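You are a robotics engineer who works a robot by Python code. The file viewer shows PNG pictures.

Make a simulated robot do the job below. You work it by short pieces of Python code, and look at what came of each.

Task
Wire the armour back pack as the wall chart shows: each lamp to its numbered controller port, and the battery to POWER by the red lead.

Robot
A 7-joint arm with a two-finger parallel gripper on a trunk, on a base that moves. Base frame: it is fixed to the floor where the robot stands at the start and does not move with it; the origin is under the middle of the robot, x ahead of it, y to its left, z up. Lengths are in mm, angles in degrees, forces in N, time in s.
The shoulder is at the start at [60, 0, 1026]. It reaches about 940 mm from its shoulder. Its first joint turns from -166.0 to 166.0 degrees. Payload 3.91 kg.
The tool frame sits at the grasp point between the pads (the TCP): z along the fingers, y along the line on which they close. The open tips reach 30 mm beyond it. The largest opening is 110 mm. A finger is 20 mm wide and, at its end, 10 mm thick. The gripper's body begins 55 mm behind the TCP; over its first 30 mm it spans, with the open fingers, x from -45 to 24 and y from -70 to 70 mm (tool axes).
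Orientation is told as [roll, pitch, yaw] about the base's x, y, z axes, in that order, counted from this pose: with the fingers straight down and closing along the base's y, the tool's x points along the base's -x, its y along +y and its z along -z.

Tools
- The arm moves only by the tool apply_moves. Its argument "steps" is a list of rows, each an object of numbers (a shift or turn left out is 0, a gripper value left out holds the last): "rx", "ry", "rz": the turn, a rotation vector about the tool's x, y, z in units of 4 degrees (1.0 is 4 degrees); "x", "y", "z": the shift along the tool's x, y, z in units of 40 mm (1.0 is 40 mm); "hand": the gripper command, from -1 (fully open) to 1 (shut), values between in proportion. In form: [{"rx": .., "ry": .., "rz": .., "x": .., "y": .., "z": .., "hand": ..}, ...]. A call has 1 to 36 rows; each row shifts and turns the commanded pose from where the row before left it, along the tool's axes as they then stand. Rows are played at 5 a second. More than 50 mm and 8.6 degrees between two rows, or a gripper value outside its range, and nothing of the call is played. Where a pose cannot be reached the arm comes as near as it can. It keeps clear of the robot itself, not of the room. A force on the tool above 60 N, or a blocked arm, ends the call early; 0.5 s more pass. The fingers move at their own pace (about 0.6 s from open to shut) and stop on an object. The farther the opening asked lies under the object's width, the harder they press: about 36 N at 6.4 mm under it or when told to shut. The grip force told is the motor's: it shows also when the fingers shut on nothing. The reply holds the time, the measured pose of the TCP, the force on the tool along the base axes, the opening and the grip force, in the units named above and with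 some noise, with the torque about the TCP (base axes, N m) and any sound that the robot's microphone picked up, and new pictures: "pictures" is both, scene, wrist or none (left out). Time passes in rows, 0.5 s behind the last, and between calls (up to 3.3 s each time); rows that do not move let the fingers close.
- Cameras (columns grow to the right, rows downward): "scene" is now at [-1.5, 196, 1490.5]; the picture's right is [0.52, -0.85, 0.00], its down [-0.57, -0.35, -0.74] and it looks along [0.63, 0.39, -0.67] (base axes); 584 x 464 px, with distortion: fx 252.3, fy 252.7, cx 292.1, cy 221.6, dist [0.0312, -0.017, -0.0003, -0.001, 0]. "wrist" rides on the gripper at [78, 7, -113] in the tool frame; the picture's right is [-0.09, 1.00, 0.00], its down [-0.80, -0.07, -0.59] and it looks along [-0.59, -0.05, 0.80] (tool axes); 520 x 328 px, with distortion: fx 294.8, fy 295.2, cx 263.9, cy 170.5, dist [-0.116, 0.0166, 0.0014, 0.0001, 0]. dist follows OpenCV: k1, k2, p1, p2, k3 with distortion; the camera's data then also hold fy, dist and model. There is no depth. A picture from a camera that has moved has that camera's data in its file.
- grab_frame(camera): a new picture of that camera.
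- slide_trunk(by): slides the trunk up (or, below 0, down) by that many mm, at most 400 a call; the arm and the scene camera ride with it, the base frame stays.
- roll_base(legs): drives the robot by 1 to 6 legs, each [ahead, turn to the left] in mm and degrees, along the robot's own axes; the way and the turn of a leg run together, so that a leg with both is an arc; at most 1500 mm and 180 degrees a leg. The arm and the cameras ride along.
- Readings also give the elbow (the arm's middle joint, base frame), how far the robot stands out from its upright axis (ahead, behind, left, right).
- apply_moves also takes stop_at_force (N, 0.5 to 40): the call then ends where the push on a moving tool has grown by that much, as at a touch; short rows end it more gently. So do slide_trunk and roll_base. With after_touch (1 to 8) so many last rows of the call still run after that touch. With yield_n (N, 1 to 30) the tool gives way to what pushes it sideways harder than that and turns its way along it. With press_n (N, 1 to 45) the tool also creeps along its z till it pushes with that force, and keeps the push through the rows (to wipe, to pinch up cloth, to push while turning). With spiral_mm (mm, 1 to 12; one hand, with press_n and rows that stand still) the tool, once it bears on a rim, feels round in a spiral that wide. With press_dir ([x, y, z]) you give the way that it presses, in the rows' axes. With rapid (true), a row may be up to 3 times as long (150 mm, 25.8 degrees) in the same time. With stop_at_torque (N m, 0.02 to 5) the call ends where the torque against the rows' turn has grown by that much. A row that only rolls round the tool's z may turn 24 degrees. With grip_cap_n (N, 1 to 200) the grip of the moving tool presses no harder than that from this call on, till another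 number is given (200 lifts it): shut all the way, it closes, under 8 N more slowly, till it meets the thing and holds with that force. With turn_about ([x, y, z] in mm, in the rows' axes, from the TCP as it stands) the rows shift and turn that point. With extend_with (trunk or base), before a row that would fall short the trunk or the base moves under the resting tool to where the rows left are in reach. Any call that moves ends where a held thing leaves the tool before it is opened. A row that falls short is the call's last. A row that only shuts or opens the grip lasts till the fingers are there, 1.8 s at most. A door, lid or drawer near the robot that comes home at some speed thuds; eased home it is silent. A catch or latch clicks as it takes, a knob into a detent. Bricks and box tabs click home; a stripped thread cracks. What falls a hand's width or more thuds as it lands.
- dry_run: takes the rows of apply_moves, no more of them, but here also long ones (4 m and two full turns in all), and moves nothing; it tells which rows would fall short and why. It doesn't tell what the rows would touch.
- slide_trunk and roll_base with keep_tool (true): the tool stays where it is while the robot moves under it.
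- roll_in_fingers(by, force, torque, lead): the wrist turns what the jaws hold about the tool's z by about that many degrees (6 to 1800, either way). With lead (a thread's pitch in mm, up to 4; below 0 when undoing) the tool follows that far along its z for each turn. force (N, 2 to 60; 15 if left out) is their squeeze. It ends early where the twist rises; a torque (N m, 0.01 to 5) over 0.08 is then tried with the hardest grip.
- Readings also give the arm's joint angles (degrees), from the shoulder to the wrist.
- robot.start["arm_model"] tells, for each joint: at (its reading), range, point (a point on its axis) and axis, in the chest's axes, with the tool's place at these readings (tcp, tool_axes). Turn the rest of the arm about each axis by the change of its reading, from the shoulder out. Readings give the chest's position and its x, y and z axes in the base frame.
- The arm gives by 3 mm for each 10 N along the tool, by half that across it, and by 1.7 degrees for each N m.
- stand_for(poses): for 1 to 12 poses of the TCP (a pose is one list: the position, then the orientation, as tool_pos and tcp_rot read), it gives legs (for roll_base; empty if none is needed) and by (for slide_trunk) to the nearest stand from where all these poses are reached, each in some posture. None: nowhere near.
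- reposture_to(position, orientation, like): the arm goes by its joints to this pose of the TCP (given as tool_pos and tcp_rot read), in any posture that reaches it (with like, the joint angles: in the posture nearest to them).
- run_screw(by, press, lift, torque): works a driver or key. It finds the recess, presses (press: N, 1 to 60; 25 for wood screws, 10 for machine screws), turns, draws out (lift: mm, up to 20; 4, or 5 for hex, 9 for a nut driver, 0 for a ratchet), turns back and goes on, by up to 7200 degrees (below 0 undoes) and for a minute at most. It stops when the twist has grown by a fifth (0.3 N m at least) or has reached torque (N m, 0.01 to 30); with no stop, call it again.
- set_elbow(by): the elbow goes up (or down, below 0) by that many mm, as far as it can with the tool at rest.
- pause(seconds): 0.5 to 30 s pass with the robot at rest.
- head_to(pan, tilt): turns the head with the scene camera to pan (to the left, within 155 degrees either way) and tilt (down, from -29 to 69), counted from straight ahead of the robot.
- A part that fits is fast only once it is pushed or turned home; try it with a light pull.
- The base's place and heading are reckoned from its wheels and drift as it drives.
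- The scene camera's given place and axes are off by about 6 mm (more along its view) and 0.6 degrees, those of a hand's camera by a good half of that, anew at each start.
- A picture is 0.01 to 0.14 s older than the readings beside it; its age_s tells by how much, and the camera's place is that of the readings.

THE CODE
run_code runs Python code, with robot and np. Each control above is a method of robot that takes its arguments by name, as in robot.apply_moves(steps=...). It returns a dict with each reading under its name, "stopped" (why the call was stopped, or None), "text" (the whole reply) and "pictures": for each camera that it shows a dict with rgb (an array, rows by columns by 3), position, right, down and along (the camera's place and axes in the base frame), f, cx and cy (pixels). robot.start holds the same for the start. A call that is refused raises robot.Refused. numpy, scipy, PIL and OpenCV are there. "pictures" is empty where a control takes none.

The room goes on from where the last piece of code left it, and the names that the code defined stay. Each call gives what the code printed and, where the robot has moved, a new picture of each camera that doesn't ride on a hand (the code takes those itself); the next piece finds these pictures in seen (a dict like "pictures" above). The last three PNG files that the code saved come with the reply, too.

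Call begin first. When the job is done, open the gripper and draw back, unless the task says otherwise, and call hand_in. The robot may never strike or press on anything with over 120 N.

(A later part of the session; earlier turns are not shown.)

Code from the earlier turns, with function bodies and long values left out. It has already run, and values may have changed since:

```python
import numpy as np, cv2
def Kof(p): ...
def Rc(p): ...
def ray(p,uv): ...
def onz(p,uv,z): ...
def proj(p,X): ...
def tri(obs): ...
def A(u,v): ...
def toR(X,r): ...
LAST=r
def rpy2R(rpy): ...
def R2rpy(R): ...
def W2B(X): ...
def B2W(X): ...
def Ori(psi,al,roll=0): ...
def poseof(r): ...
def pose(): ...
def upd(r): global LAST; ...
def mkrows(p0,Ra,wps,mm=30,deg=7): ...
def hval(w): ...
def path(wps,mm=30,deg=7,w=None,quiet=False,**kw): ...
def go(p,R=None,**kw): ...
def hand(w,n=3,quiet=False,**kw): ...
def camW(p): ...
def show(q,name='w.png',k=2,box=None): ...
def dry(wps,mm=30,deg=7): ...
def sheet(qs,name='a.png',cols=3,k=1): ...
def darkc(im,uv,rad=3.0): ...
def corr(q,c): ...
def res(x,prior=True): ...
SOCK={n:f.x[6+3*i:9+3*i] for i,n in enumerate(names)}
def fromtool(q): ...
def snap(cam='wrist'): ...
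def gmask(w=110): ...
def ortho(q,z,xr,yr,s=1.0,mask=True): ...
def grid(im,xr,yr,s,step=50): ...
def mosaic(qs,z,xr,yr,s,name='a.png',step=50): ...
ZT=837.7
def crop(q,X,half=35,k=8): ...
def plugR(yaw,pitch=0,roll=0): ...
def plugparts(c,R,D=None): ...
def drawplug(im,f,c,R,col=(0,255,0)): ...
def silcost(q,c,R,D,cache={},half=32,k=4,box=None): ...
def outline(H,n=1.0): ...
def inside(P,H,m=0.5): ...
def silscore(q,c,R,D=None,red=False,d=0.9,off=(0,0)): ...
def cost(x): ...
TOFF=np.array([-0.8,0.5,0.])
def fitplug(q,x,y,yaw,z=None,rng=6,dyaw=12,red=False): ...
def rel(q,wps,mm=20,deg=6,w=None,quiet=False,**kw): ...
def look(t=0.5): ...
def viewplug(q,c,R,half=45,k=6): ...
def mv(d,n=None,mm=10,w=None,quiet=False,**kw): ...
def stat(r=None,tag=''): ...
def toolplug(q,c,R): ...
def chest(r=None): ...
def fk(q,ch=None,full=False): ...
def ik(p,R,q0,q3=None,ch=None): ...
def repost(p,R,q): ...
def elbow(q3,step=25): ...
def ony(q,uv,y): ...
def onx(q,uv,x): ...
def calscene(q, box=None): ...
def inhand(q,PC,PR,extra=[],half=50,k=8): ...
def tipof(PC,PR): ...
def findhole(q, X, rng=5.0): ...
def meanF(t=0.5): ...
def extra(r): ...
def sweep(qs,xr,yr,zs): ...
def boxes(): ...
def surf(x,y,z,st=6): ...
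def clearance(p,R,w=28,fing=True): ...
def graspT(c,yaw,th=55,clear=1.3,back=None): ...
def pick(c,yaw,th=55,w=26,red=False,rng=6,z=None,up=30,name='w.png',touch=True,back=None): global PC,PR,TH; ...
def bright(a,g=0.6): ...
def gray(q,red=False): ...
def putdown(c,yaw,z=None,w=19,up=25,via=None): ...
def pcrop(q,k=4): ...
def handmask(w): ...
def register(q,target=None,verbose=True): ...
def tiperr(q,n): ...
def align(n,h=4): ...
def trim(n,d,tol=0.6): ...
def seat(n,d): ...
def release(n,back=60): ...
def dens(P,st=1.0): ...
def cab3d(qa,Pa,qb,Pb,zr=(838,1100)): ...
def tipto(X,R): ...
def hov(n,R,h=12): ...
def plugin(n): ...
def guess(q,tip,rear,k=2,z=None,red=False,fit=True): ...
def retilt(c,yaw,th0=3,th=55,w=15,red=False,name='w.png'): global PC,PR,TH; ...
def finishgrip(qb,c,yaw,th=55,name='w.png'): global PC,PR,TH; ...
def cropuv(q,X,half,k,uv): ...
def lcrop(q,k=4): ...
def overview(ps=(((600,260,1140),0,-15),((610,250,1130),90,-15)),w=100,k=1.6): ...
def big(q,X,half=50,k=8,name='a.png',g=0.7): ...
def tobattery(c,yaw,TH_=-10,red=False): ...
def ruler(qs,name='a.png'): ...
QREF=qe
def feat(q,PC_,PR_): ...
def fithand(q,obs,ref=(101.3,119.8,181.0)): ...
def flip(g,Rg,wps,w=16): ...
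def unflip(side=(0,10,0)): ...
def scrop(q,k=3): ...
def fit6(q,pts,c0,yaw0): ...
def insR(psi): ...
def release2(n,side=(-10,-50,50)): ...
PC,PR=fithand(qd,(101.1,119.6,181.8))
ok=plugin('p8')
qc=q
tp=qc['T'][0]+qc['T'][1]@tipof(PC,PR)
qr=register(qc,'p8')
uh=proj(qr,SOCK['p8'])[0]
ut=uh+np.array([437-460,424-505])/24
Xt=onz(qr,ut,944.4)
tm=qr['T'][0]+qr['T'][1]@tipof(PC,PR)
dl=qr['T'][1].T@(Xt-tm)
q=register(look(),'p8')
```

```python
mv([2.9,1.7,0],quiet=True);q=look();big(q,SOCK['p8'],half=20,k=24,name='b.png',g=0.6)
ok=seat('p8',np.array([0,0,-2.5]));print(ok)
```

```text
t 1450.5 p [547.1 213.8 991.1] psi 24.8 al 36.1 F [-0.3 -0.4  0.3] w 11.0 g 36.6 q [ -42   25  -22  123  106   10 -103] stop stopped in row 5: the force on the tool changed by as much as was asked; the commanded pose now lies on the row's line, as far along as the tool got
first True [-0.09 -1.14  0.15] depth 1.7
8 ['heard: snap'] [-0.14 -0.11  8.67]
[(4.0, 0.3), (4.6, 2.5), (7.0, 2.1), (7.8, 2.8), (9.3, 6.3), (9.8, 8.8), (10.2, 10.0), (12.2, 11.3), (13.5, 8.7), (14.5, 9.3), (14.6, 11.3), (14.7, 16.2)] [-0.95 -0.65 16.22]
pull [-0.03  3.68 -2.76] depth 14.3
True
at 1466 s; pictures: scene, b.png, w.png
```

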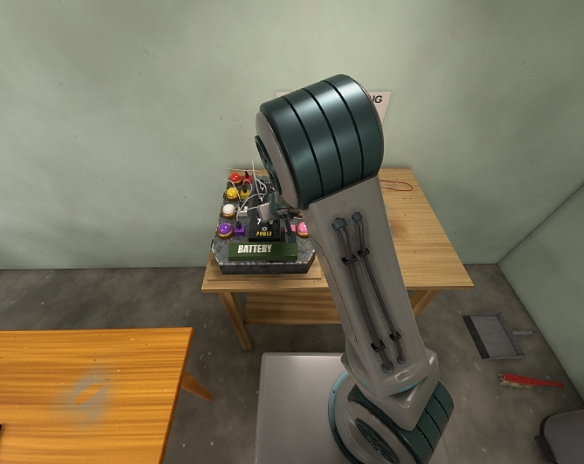

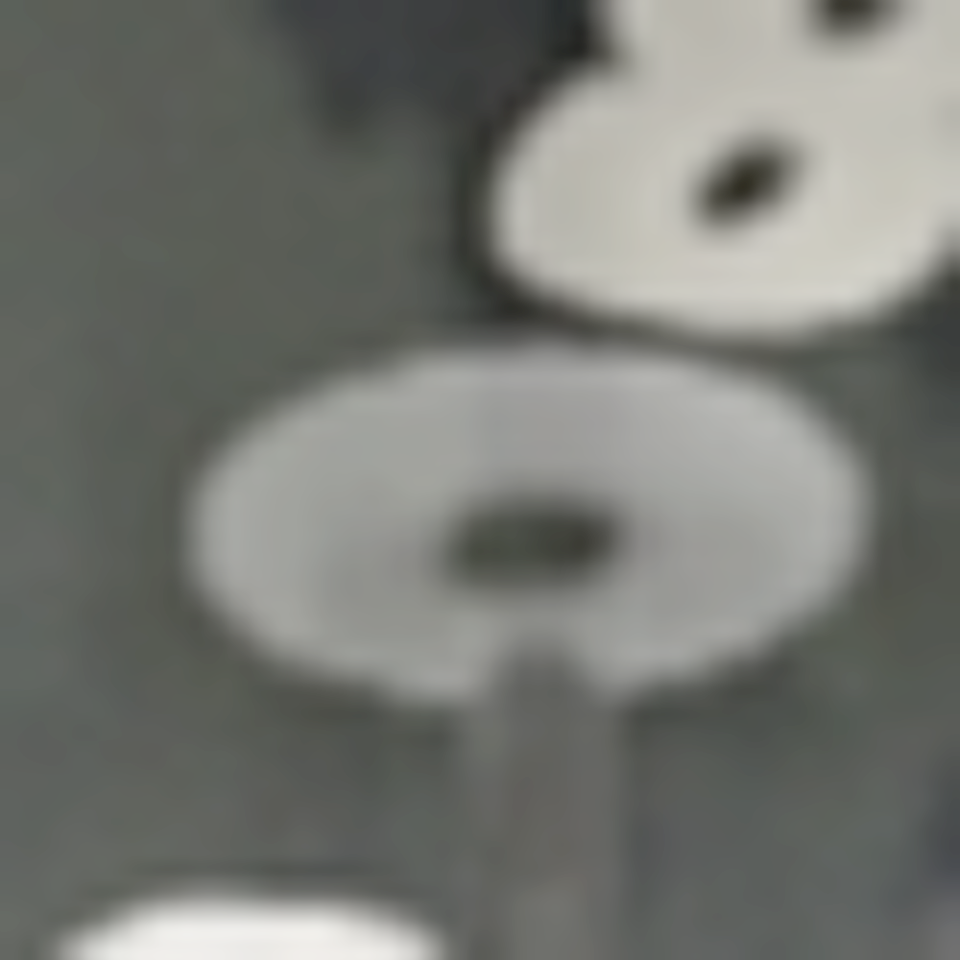

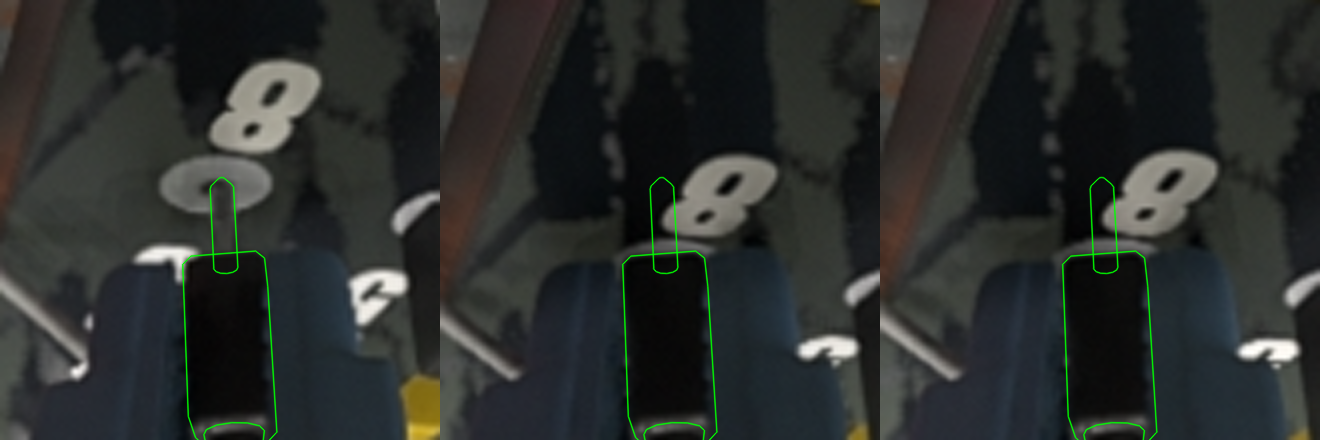

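```python
q1,r=release2('p8');q2=look();stat()
if not r['stopped']:
    go((560,100,1120),Ori(10,20),quiet=True);q3=look()
    go((700,-180,1080),Ori(0,30),w=60);q=look()
    sheet([q1,q2,q3,q],'a.png',cols=2,k=1.5)
    s=snap('scene');sheet([scrop(s,3)],'s.png',cols=1)
```

```text
t 1475.2 p [ 503.8  145.5 1076.3] psi 25.3 al 36.1 F [0.3 0.3 0.5] w 17.8 g 0.0 q [-49   8 -35 130  53  13 -58] stop None
    ['mean force: [0.14, 0.45, -0.5]']
 t 1479.7 p [ 698.4 -181.6 1077.4] psi 0.2 al 30.0 F [ 0.4 -0.2 -1.1] w 59.5 g 0.1 q [ -7  39 -40  85  52  44 -53] stop None
at 1480 s; pictures: scene, a.png, s.png
```

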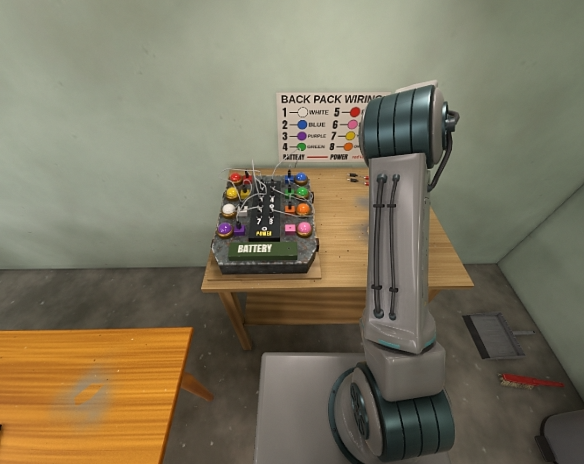

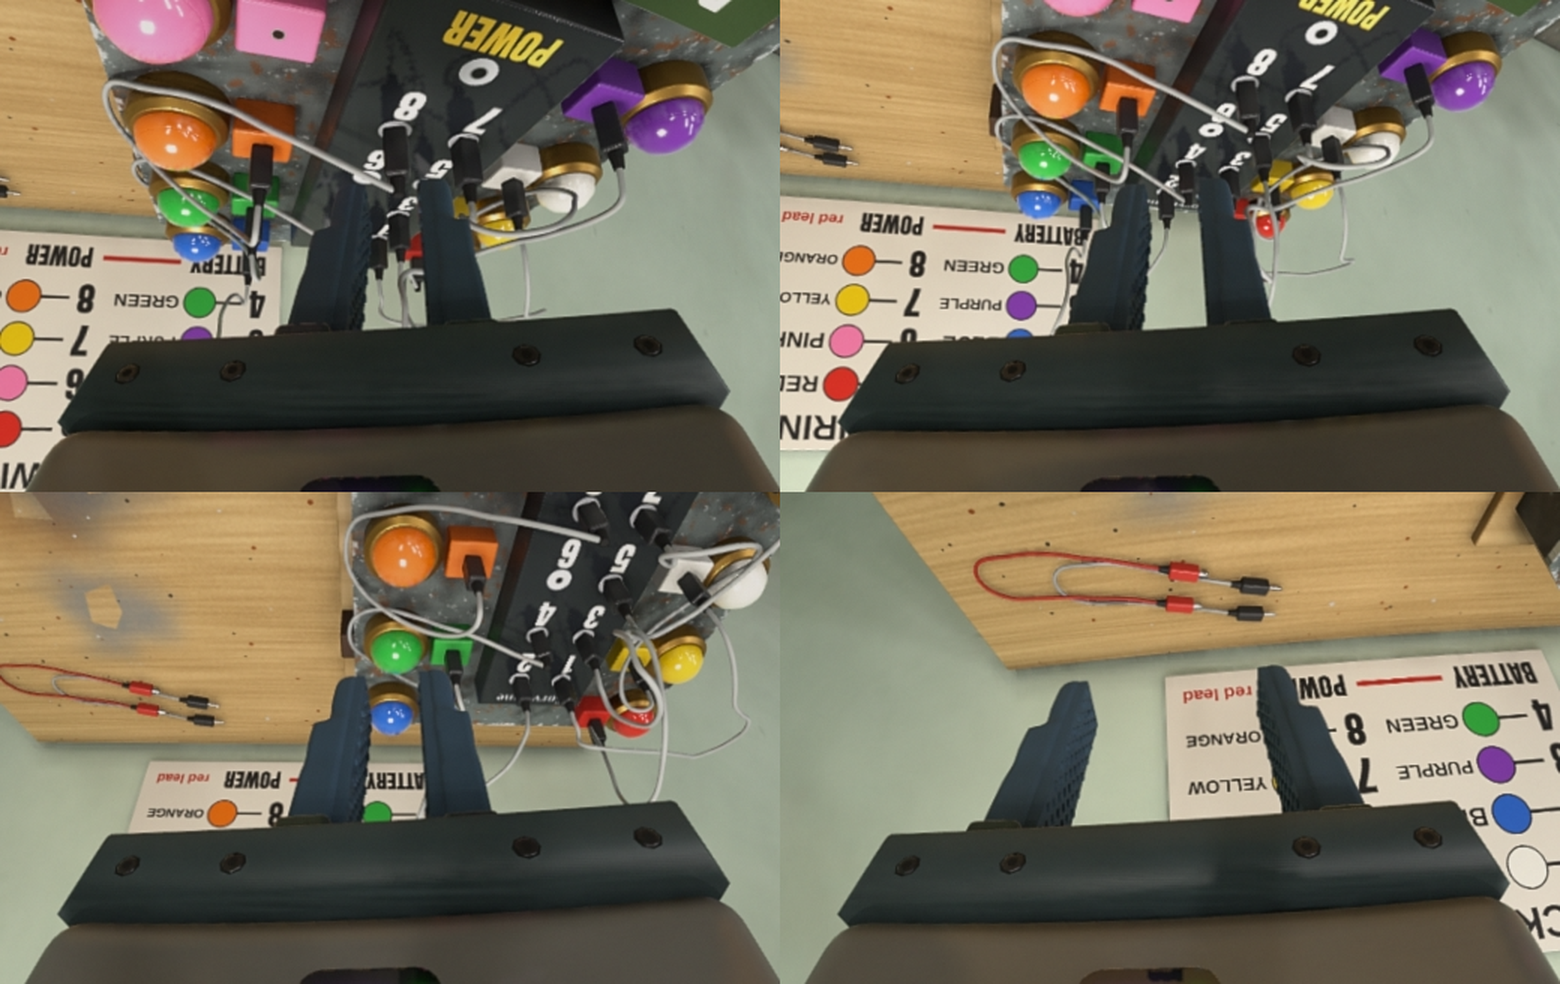

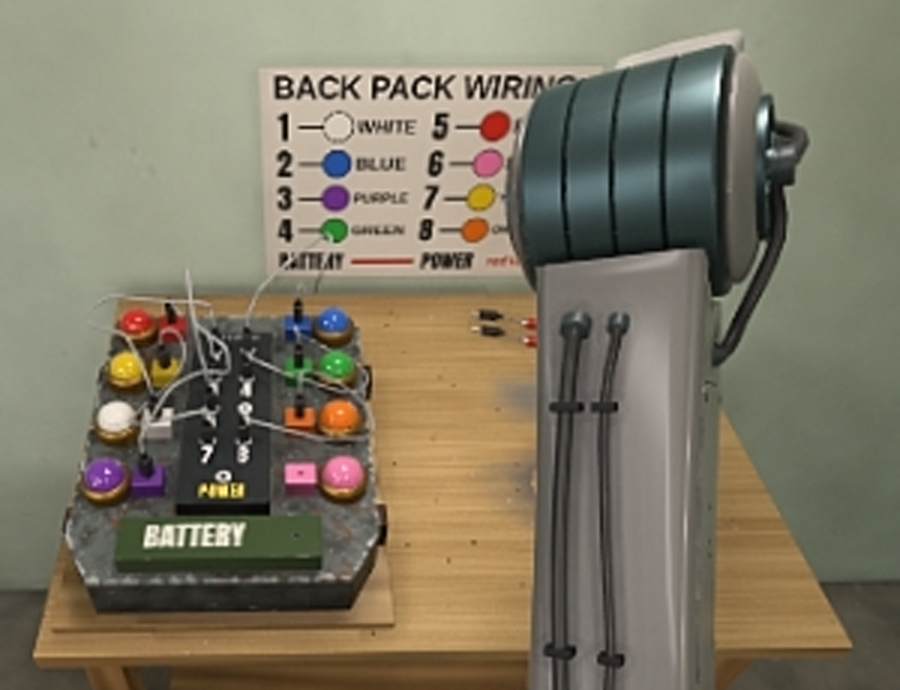

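```python
for n,uv in dict(redU=(195,78),HU=(276,90),r1=(405,80),r2=(402,112),h1=(472,94),h2=(470,121),near=(250,61),far=(250,105)).items(): print(n,onz(q,np.array(uv)/1.5,ZT+2).round())
R_=Ori(-10,35);print(dry([((770,-345,960),R_)]))
go((770,-345,960),R_,w=30);qa=look();show(qa,'w.png',2)
```

```text
redU [ 834. -356.  840.]
HU [ 860. -291.  840.]
r1 [ 863. -175.  840.]
r2 [ 905. -180.  840.]
h1 [ 887. -114.  840.]
h2 [ 925. -113.  840.]
near [ 824. -302.  840.]
far [ 875. -321.  840.]
every row is in reach
 t 1482.2 p [ 772.5 -344.4  959.2] psi -10.0 al 34.9 F [ 0.7  0.1 -0.4] w 29.7 g 0.1 q [ 14  64 -34  56  62  42 -51] stop None
at 1483 s; pictures: scene, w.png
```

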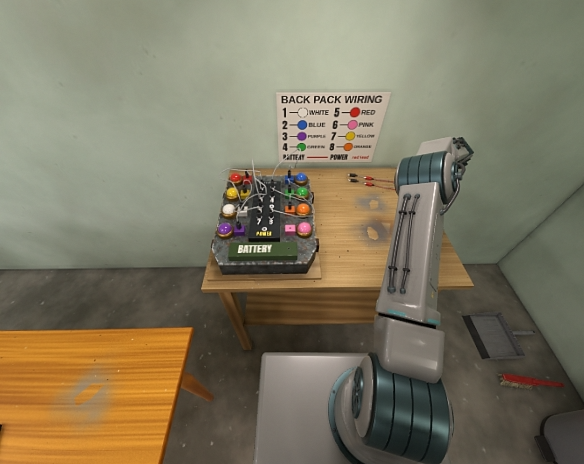

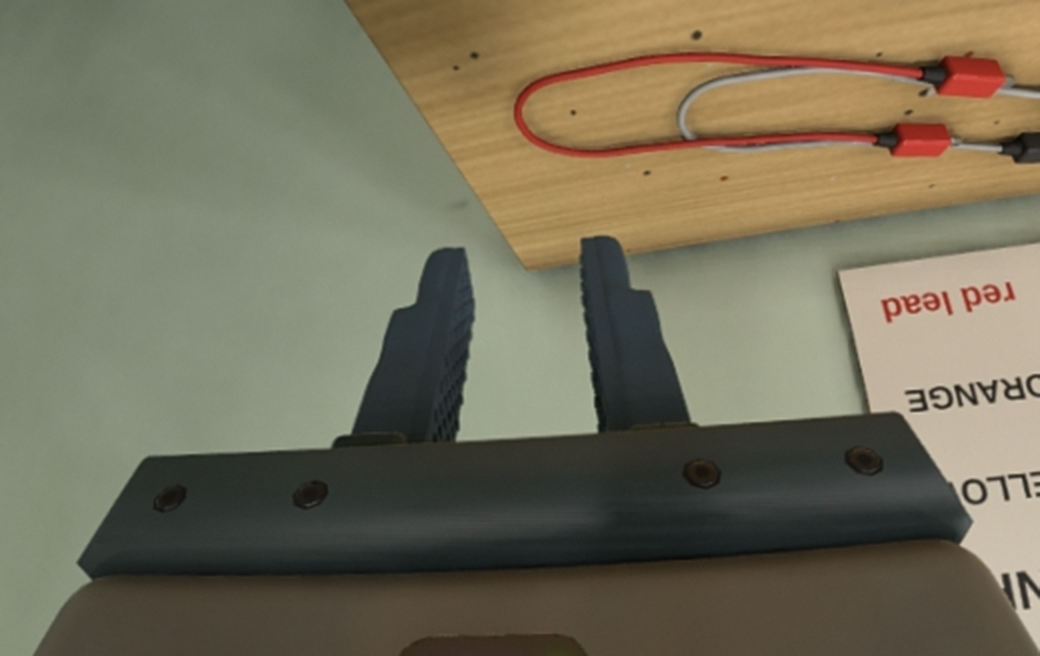

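```python
U=onz(qa,(517/2,112/2),ZT+1.5);print(U,[onz(qa,np.array(p_)/2,ZT+1.5).round() for p_ in((530,86),(530,138),(684,115))],TOFF)
def cornerto(X,R,sg=1): return np.array(X,float)-R@(np.array([10.*sg,0,30.])+TOFF)
Rg=Ori(-5,40)
pg=cornerto([U[0],U[1],ZT+1],Rg);print(pg,clearance(pg,Rg,18),ik(pg,Rg,np.array(LAST['joint angles'])))
print(dry([(pg+[0,0,25],Rg),(pg,Rg)]))
r=go(pg+[0,0,20],Rg,w=18,mm=15);qb=look();show(qb,'w.png',2)
```

```text
[ 837.62 -355.62  839.2 ] [array([ 824., -347.,  839.]), array([ 856., -355.,  839.]), array([ 860., -288.,  839.])] [-0.8  0.5  0. ]
[ 825.39 -355.05  867.59] {'body': 56.6, 'side': 87.5, 'flange': 80.8, 'wrist': 113.3, 'cam': 41.3, 'fing': 99.0} (array([ 20.86,  82.9 , -30.71,  30.43,  64.23,  40.  , -50.85]), np.float64(0.0001618598016422191))
every row is in reach
 t 1484.3 p [ 825.5 -352.7  888.3] psi -5.1 al 39.7 F [ 0.5 -0.2  0.1] w 17.6 g 0.1 q [ 20  80 -30  33  63  40 -51] stop None
at 1485 s; pictures: scene, w.png
```

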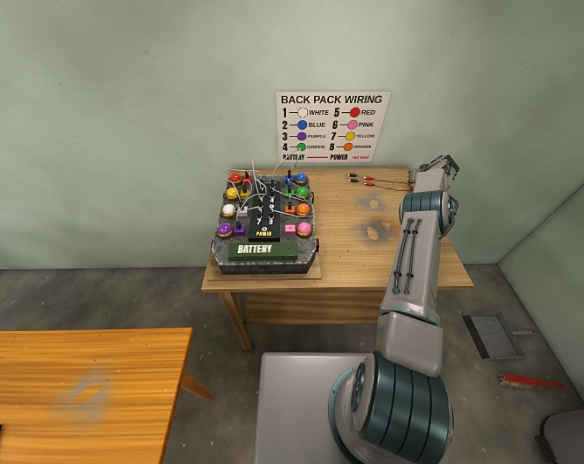

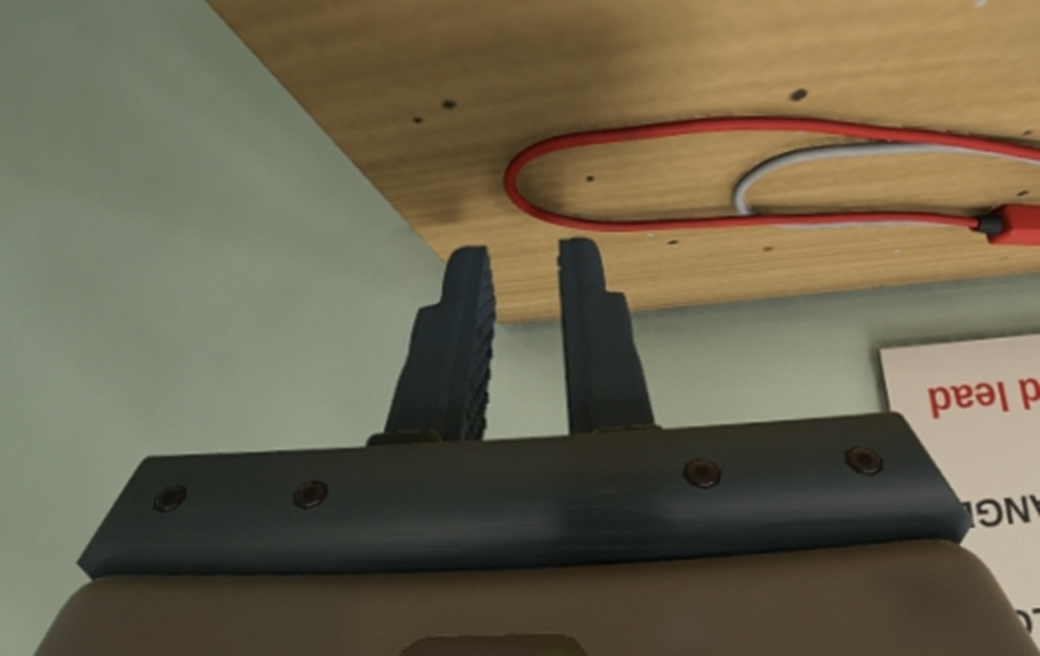

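```python
U=onz(qb,(511/2,182/2),ZT+1.8);print(U)
def pinch(U,Rg,sg=1,cap=12):
    pg=cornerto([U[0],U[1],ZT],Rg,sg);d=pg-pose()[0];print(d)
    mv([d[0],d[1],0],quiet=True);mv([0,0,d[2]+5],mm=3,stop_at_force=3.5,quiet=True)
    r=upd(robot.apply_moves(steps=[dict(zip('xyz',map(float,pose()[1].T@np.array([0,0,-1.])/40)))]*10,stop_at_force=3))
    print('touch',bool(r['stopped']),pose()[0]-pg,meanF())
    mv([0,0,0.5],quiet=True);q1=look()
    hand(0,n=6,grip_cap_n=cap);q2=snap()
    mv([0,0,15],mm=3);q3=look()
    sheet([q1,q2,q3],'w.png',cols=3)
pinch(U+[3,0,0],Rg)
```

```text
[ 839.15 -353.86  839.5 ]
[  4.4   -0.83 -21.61]
touch True [-1.94 -1.01  3.01] [0.15 0.33 0.55]
 t 1492.0 p [ 828.3 -353.7  871.1] psi -4.8 al 40.0 F [-0.8 -0.2 -0.6] w 2.1 g 10.5 q [ 21  83 -30  29  62  40 -49] stop None
    ['mean force: [0.24, -0.02, 0.05]']
 t 1493.3 p [ 829.2 -354.1  884.9] psi -4.8 al 40.0 F [-0.5 -0.4  1.3] w 2.1 g 10.7 q [ 21  82 -30  29  62  41 -49] stop None
at 1494 s; pictures: scene, w.png
```

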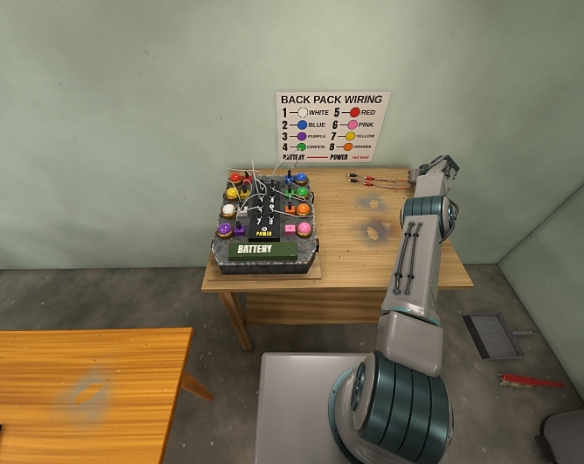

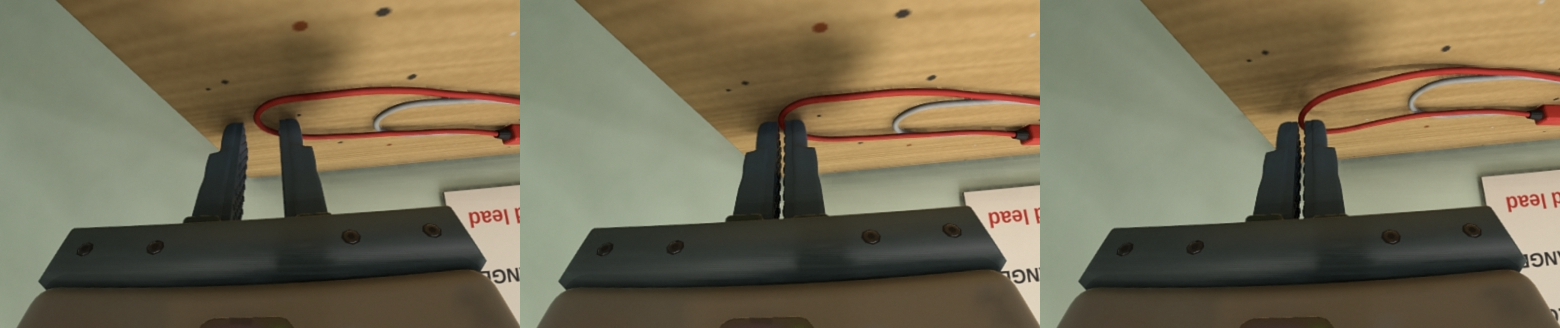

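```python
wps=[(cornerto((800,-350,900),Ori(-15,35)),Ori(-15,35)),(cornerto((730,-340,910),Ori(-40,25)),Ori(-40,25)),(cornerto((660,-330,890),Ori(-60,20)),Ori(-60,20))]
print(dry(wps))
r=path(wps,mm=10,deg=5,stop_at_force=5);q=look();show(q,'w.png',1.6);s=snap('scene');sheet([scrop(s,3)],'s.png',cols=1)
```

```text
every row is in reach
 t 1502.2 p [ 659.5 -327.5  922.5] psi -60.1 al 19.8 F [ 0.7  0.1 -0.8] w 2.1 g 11.4 q [ -3  65 -54  75  51  47   6] stop None
at 1503 s; pictures: scene, w.png, s.png
```

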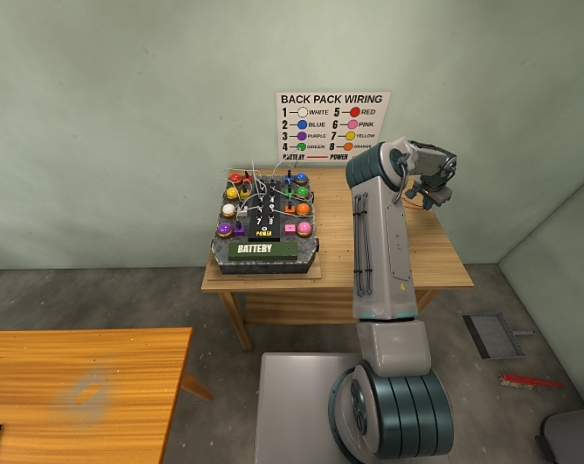

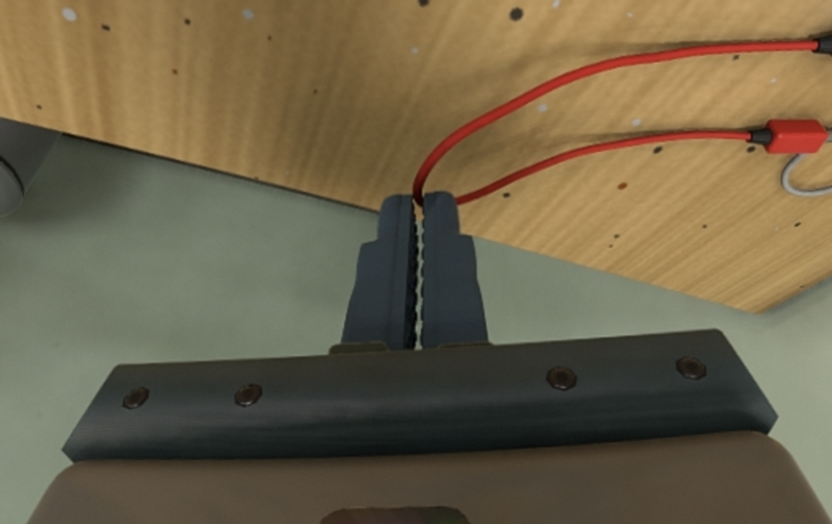

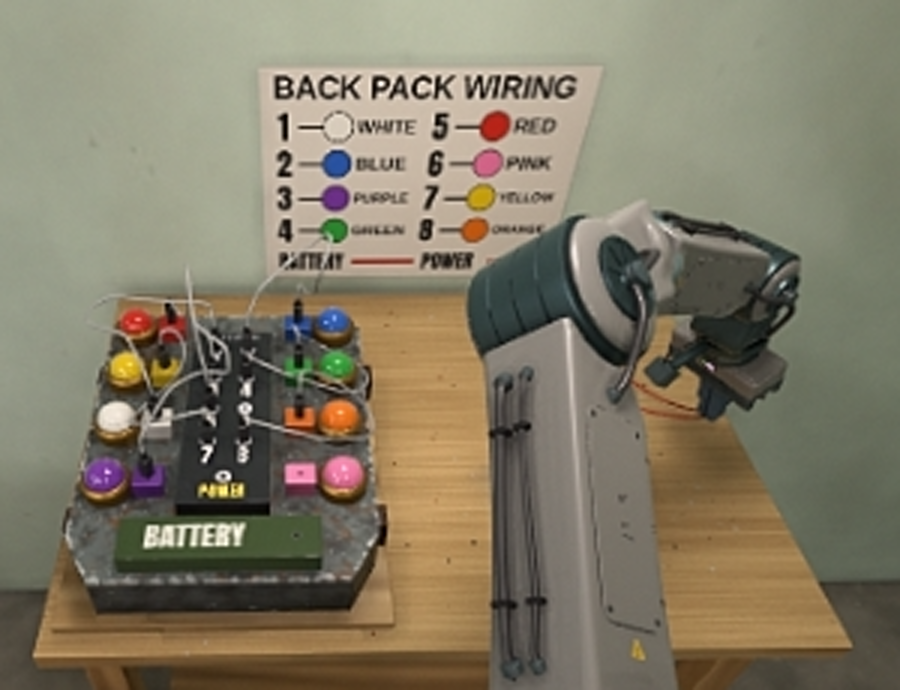

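```python
Rr=Ori(-80,15)
wps=[(cornerto((560,-325,870),Ori(-75,15)),Ori(-75,15)),(cornerto((445,-320,850),Rr),Rr)]
print(dry(wps))
r=path(wps,mm=10,deg=5,stop_at_force=5);q1=look()
mv([0,0,-8],mm=2,stop_at_force=3,quiet=True)
hand(16,grip_cap_n=200,quiet=True);mv([0,0,50],mm=10,quiet=True)
go((560,-290,1050),Ori(-45,0),w=40,quiet=True);q=look();sheet([q1,q],'w.png',cols=2,k=1.6);s=snap('scene');sheet([scrop(s,3)],'s.png',cols=1)
```

```text
every row is in reach
 t 1511.9 p [ 442.6 -321.4  881.5] psi -80.0 al 14.9 F [ 0.1 -0.   0.8] w 2.1 g 11.3 q [ -4  52 -52 114  63  31  -7] stop None
at 1518 s; pictures: scene, w.png, s.png
```

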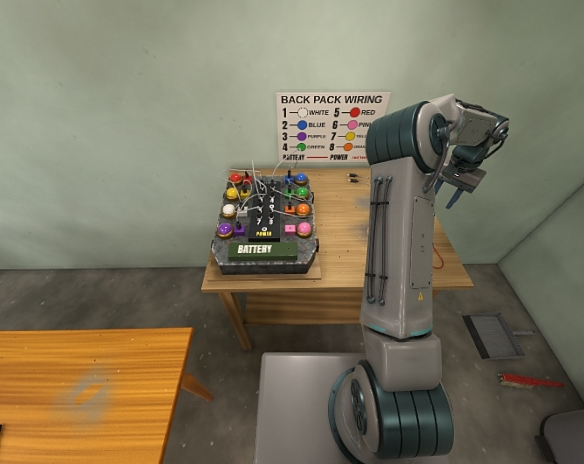

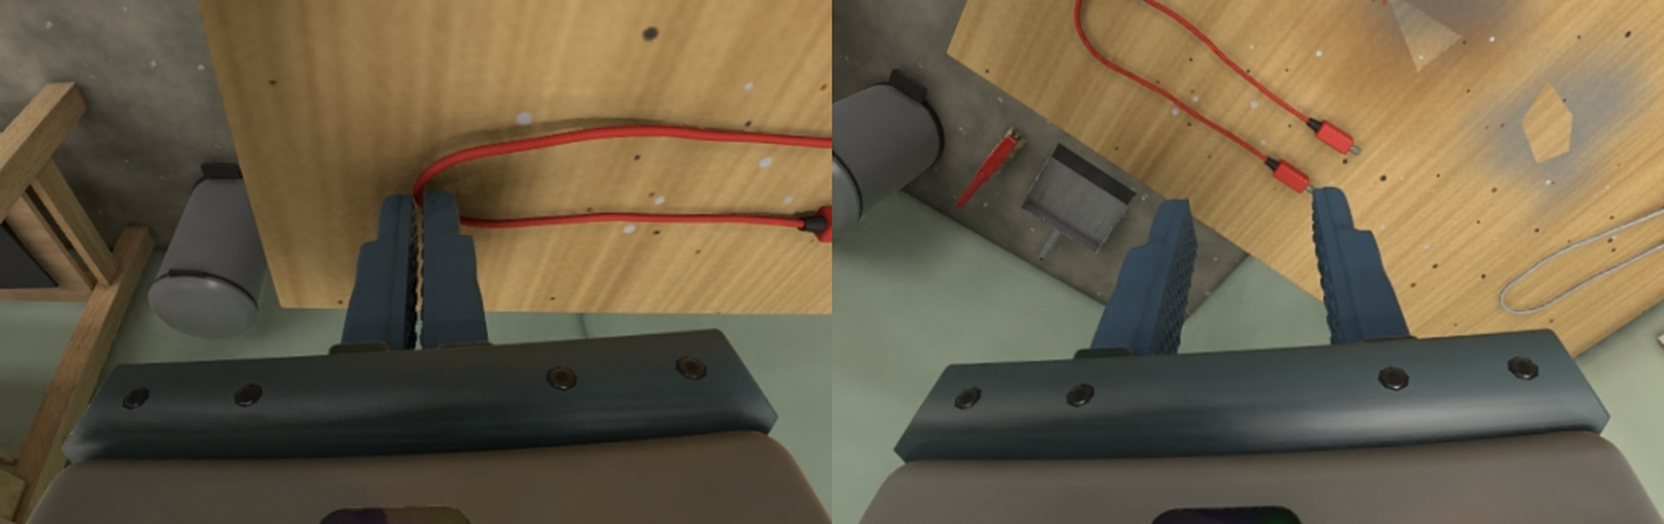

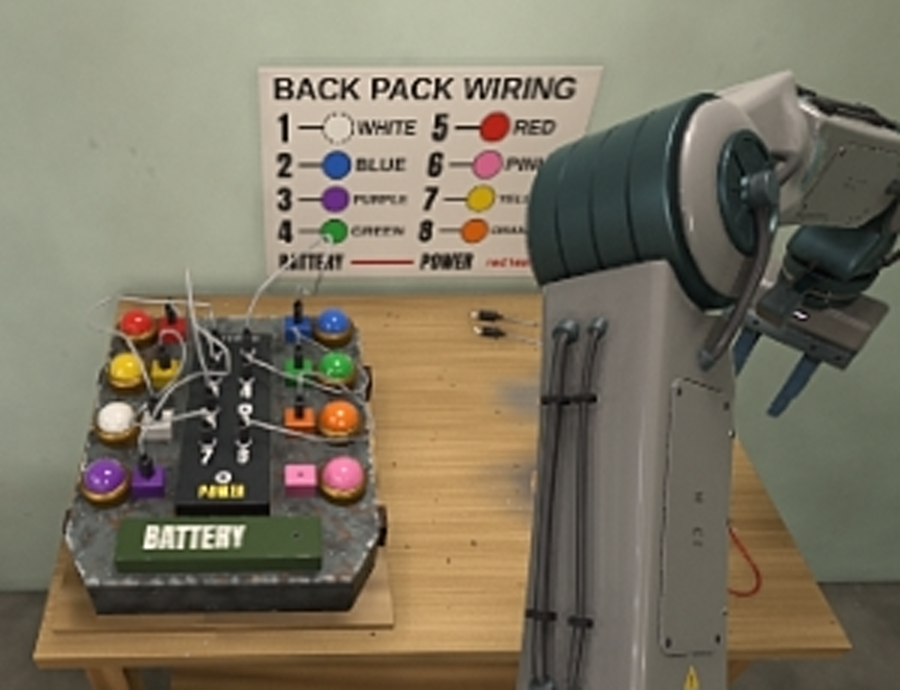

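```python
U=onz(q,((1504-832)/1.6,299/1.6),ZT+1.5);print(U)
for uv in ((1335-832,137),(1291-832,176)): print(onz(q,np.array(uv)/1.6,ZT+6))
Rg=Ori(-5,40)
pg=cornerto([860,-288,ZT+1],Rg)
print(dry([((740,-290,1000),Ori(-10,30)),(pg+[0,0,25],Rg),(pg,Rg)]))
r=path([((740,-290,1000),Ori(-10,30)),(pg+[0,0,25],Rg)],w=18,mm=20);qb=look();show(qb,'w.png',2)
```

```text
[ 852.4  -284.21  839.2 ]
[ 626.5  -280.39  843.7 ]
[ 623.4  -322.18  843.7 ]
every row is in reach
 t 1522.3 p [ 845.6 -286.7  893.6] psi -5.1 al 39.7 F [ 0.4 -0.5  0.8] w 18.2 g 0.1 q [ 13  76 -29  40  61  36 -48] stop None
at 1523 s; pictures: scene, w.png
```

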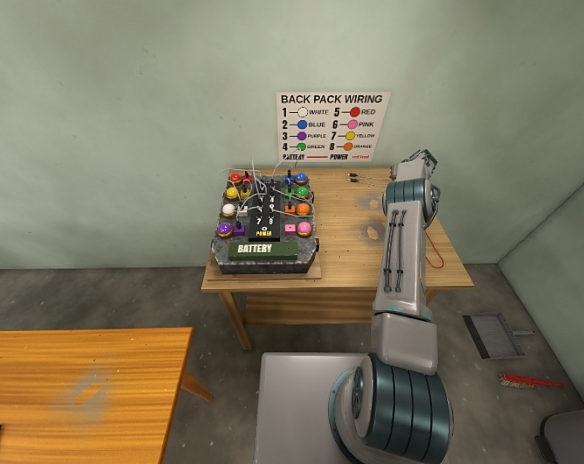

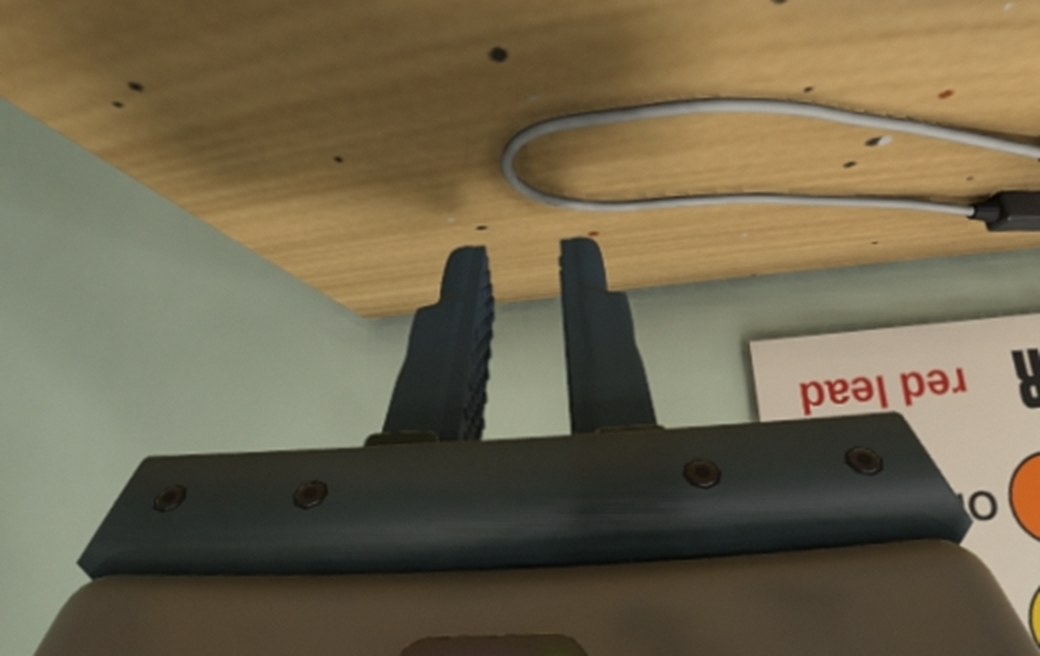

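```python
U=onz(qb,(507/2,164/2),ZT+1.8);print(U)
pinch(U+[3,0,0],Rg)
```

```text
[ 858.69 -289.82  839.5 ]
[  3.69  -2.22 -26.51]
touch True [3.2  0.12 2.91] [-0.01  0.31  1.2 ]
 t 1530.4 p [ 852.5 -288.9  869.5] psi -5.2 al 39.7 F [-0.7  1.1  1.3] w 0.0 g 28.2 q [ 15  81 -29  34  60  36 -45] stop None
    ['mean force: [-0.13, 0.32, 0.51]']
 t 1532.0 p [ 850.8 -289.   885.3] psi -5.2 al 39.7 F [ 0.6 -0.2 -0.6] w 0.0 g 28.3 q [ 14  79 -29  36  60  37 -45] stop None
at 1533 s; pictures: scene, w.png
```

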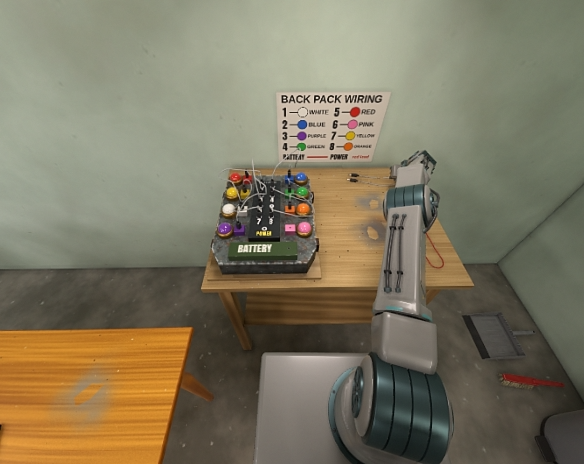

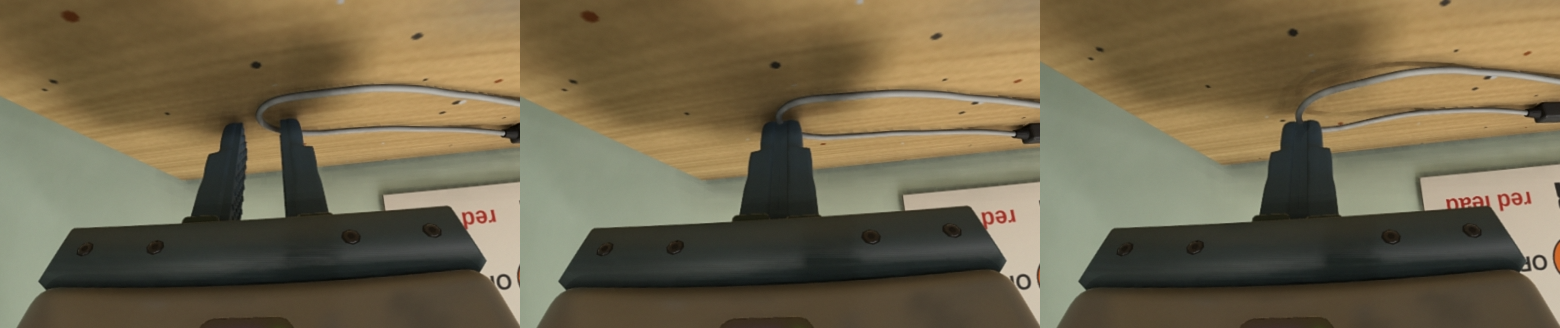

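```python
Rr=Ori(-85,10)
pts=[((790,-255,870),Ori(-25,35)),((700,-190,870),Ori(-60,25)),((580,-135,865),Ori(-85,15)),((450,-125,850),Rr)]
wps=[(cornerto(X,R_),R_) for X,R_ in pts]
print(dry(wps))
r=path(wps,mm=10,deg=5,stop_at_force=5);q1=look()
mv([0,0,-8],mm=2,stop_at_force=3,quiet=True)
hand(16,grip_cap_n=200,quiet=True);mv([0,0,50],mm=10,quiet=True)
go((600,-130,1030),Ori(-45,0),w=40,quiet=True);q=look();sheet([q1,q],'w.png',cols=2,k=1.6);s=snap('scene');sheet([scrop(s,3)],'s.png',cols=1);stat()
```

```text
every row is in reach
 t 1551.2 p [ 451.1 -132.2  881.1] psi -84.9 al 10.1 F [ 0.5  0.  -0.3] w 0.0 g 27.9 q [-33  51 -58 126  64  36  16] stop None
 t 1553.4 p [ 450.  -131.6  873.8] psi -85.0 al 10.1 F [ 0.8 -0.2  1.8] w 0.0 g 28.4 q [-32  51 -57 126  65  35  15] stop stopped in row 4: the force on the tool changed by as much as was asked; the commanded pose now lies on the row's line, as far along as the tool got
 t 1558.2 p [ 602.  -129.3 1035. ] psi -44.8 al 0.1 F [-0.   0.3  0.9] w 39.9 g 0.0 q [-23  46 -58  89  41  68   2] stop None
    ['mean force: [-0.01, 0.27, 0.24]']
at 1558 s; pictures: scene, w.png, s.png
```

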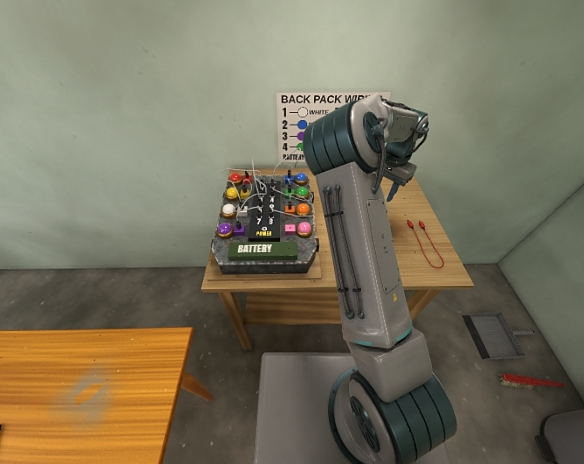

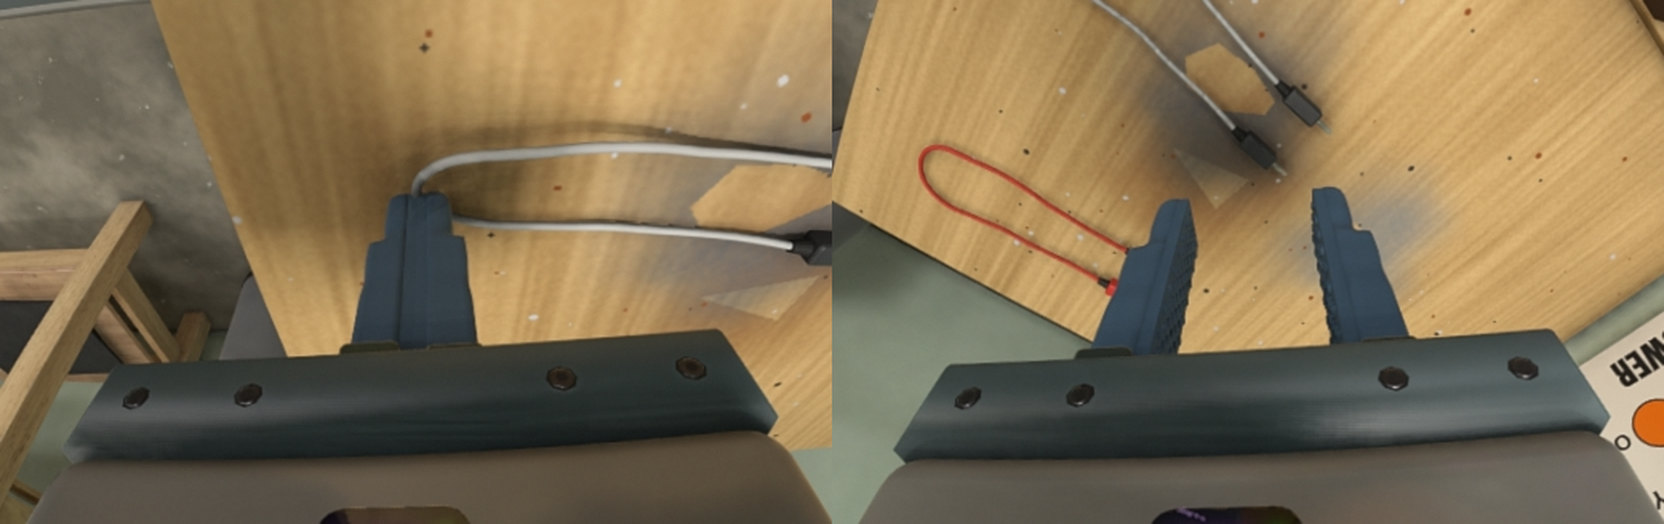

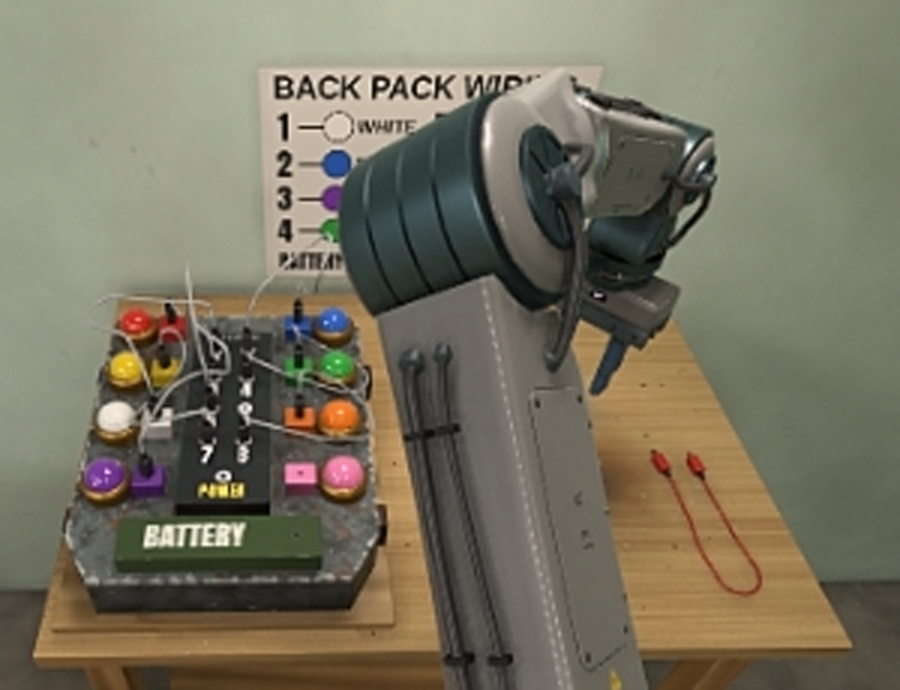

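```python
cL,yL=guess(q,(1331-832,136),(1278-832,84),k=1.6,fit=False)
cR,yR=guess(q,(1287-832,177),(1231-832,128),k=1.6,fit=False)
elbow(-20)
wps=[((600,-140,1030),Ori(45,0)),((600,-160,1000),Ori(130,-15)),((cR[0]-25,cR[1],940),Ori(yR+180,-40))]
print(dry(wps))
r=path(wps,mm=25,deg=7,w=30);q=look();show(q,'w.png',2)
```

```text
len 49.5 [ 632.28 -115.24  843.3 ] -3.0
len 51.9 [ 628.65 -156.5   843.3 ] -2.6
 t 1560.5 p [ 602.2 -128.7 1034.1] psi -44.8 al -0.3 F [-0.2 -0.6 -0.4] w 39.9 g 0.0 q [ -1  35 -21  88  14  60  21] stop None
every row is in reach
 t 1568.0 p [ 603.7 -156.1  942.2] psi 177.3 al -40.5 F [-0.1  0.   0.2] w 29.8 g 0.0 q [  16   34   -4  119  -48  -17 -145] stop None
at 1568 s; pictures: scene, w.png
```

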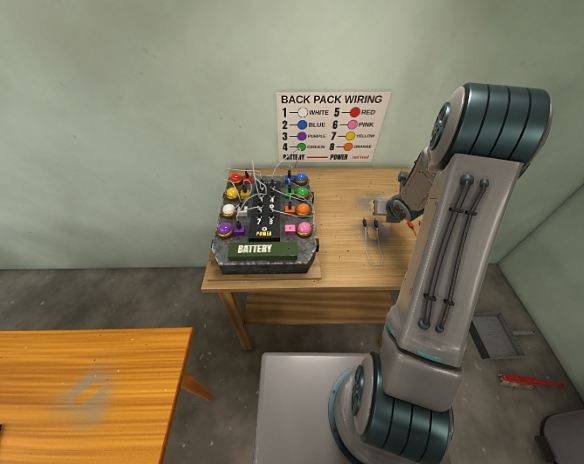

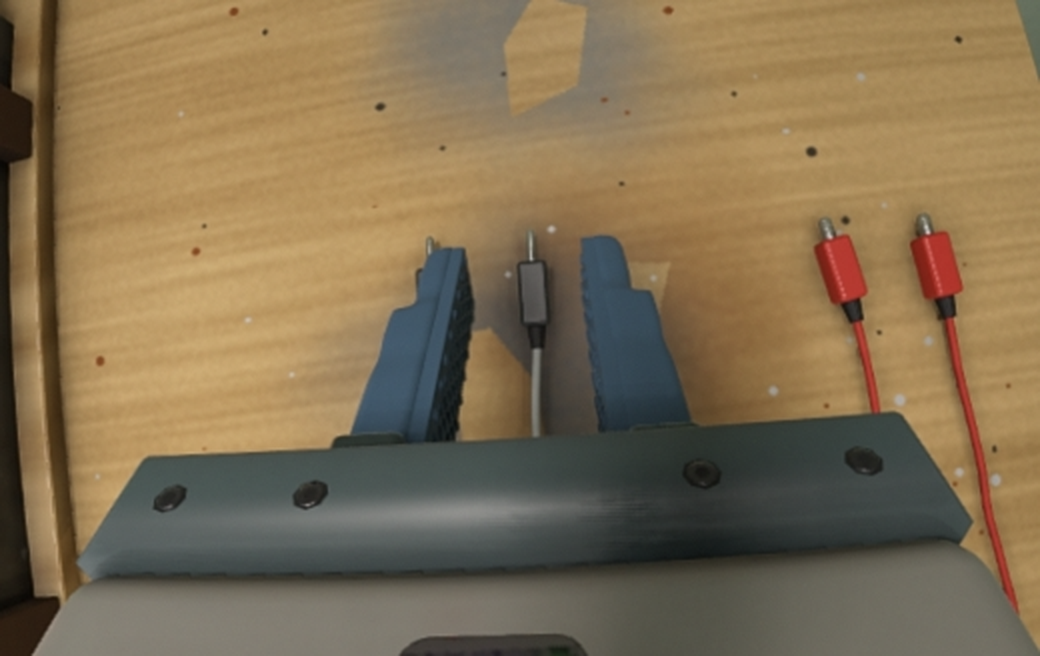

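```python
qred0=q
c,yaw=guess(q,(531,229),(537,348),k=2)
gp,gR=graspT(c,yaw,55);print(gp,ik(gp,gR,np.array(LAST['joint angles'])))
qd=pick(c,yaw,th=55,w=22)
stat();ruler([QREF,qd])
```

```text
len 49.1 [ 629.01 -155.61  843.3 ] -3.5
[ 629.97 -155.38  843.3 ] -2.7 25
[ 608.24 -153.87  865.05] (array([  10.71,   48.88,  -11.51,  121.59,  -24.16,  -48.43, -165.28]), np.float64(0.00012255718959147666))
clear {'body': 39.2, 'side': 22.0, 'flange': 51.9, 'wrist': 71.2, 'cam': 135.6, 'fing': 99.0}
fit [ 631.79 -156.37  843.3 ] -2.7 20
fit [ 631.71 -157.23  843.3 ] -2.4 17
touch True [-0.85  1.41  0.85]
 t 1576.3 p [ 607.8 -154.7  866.5] psi 177.5 al -54.7 F [ 0.1 -0.7 -0.2] w 10.8 g 35.7 q [   0   51  -24  122  -27  -52 -154] stop None
    ['mean force: [0.19, -0.09, -0.01]']
 t 1577.7 p [ 607.4 -154.9  878.8] psi 177.5 al -54.7 F [-0.2 -1.   0.3] w 10.8 g 35.8 q [   0   49  -24  122  -28  -51 -154] stop None
    ['mean force: [0.14, 0.1, 0.1]']
at 1578 s; pictures: scene, w.png, a.png
```

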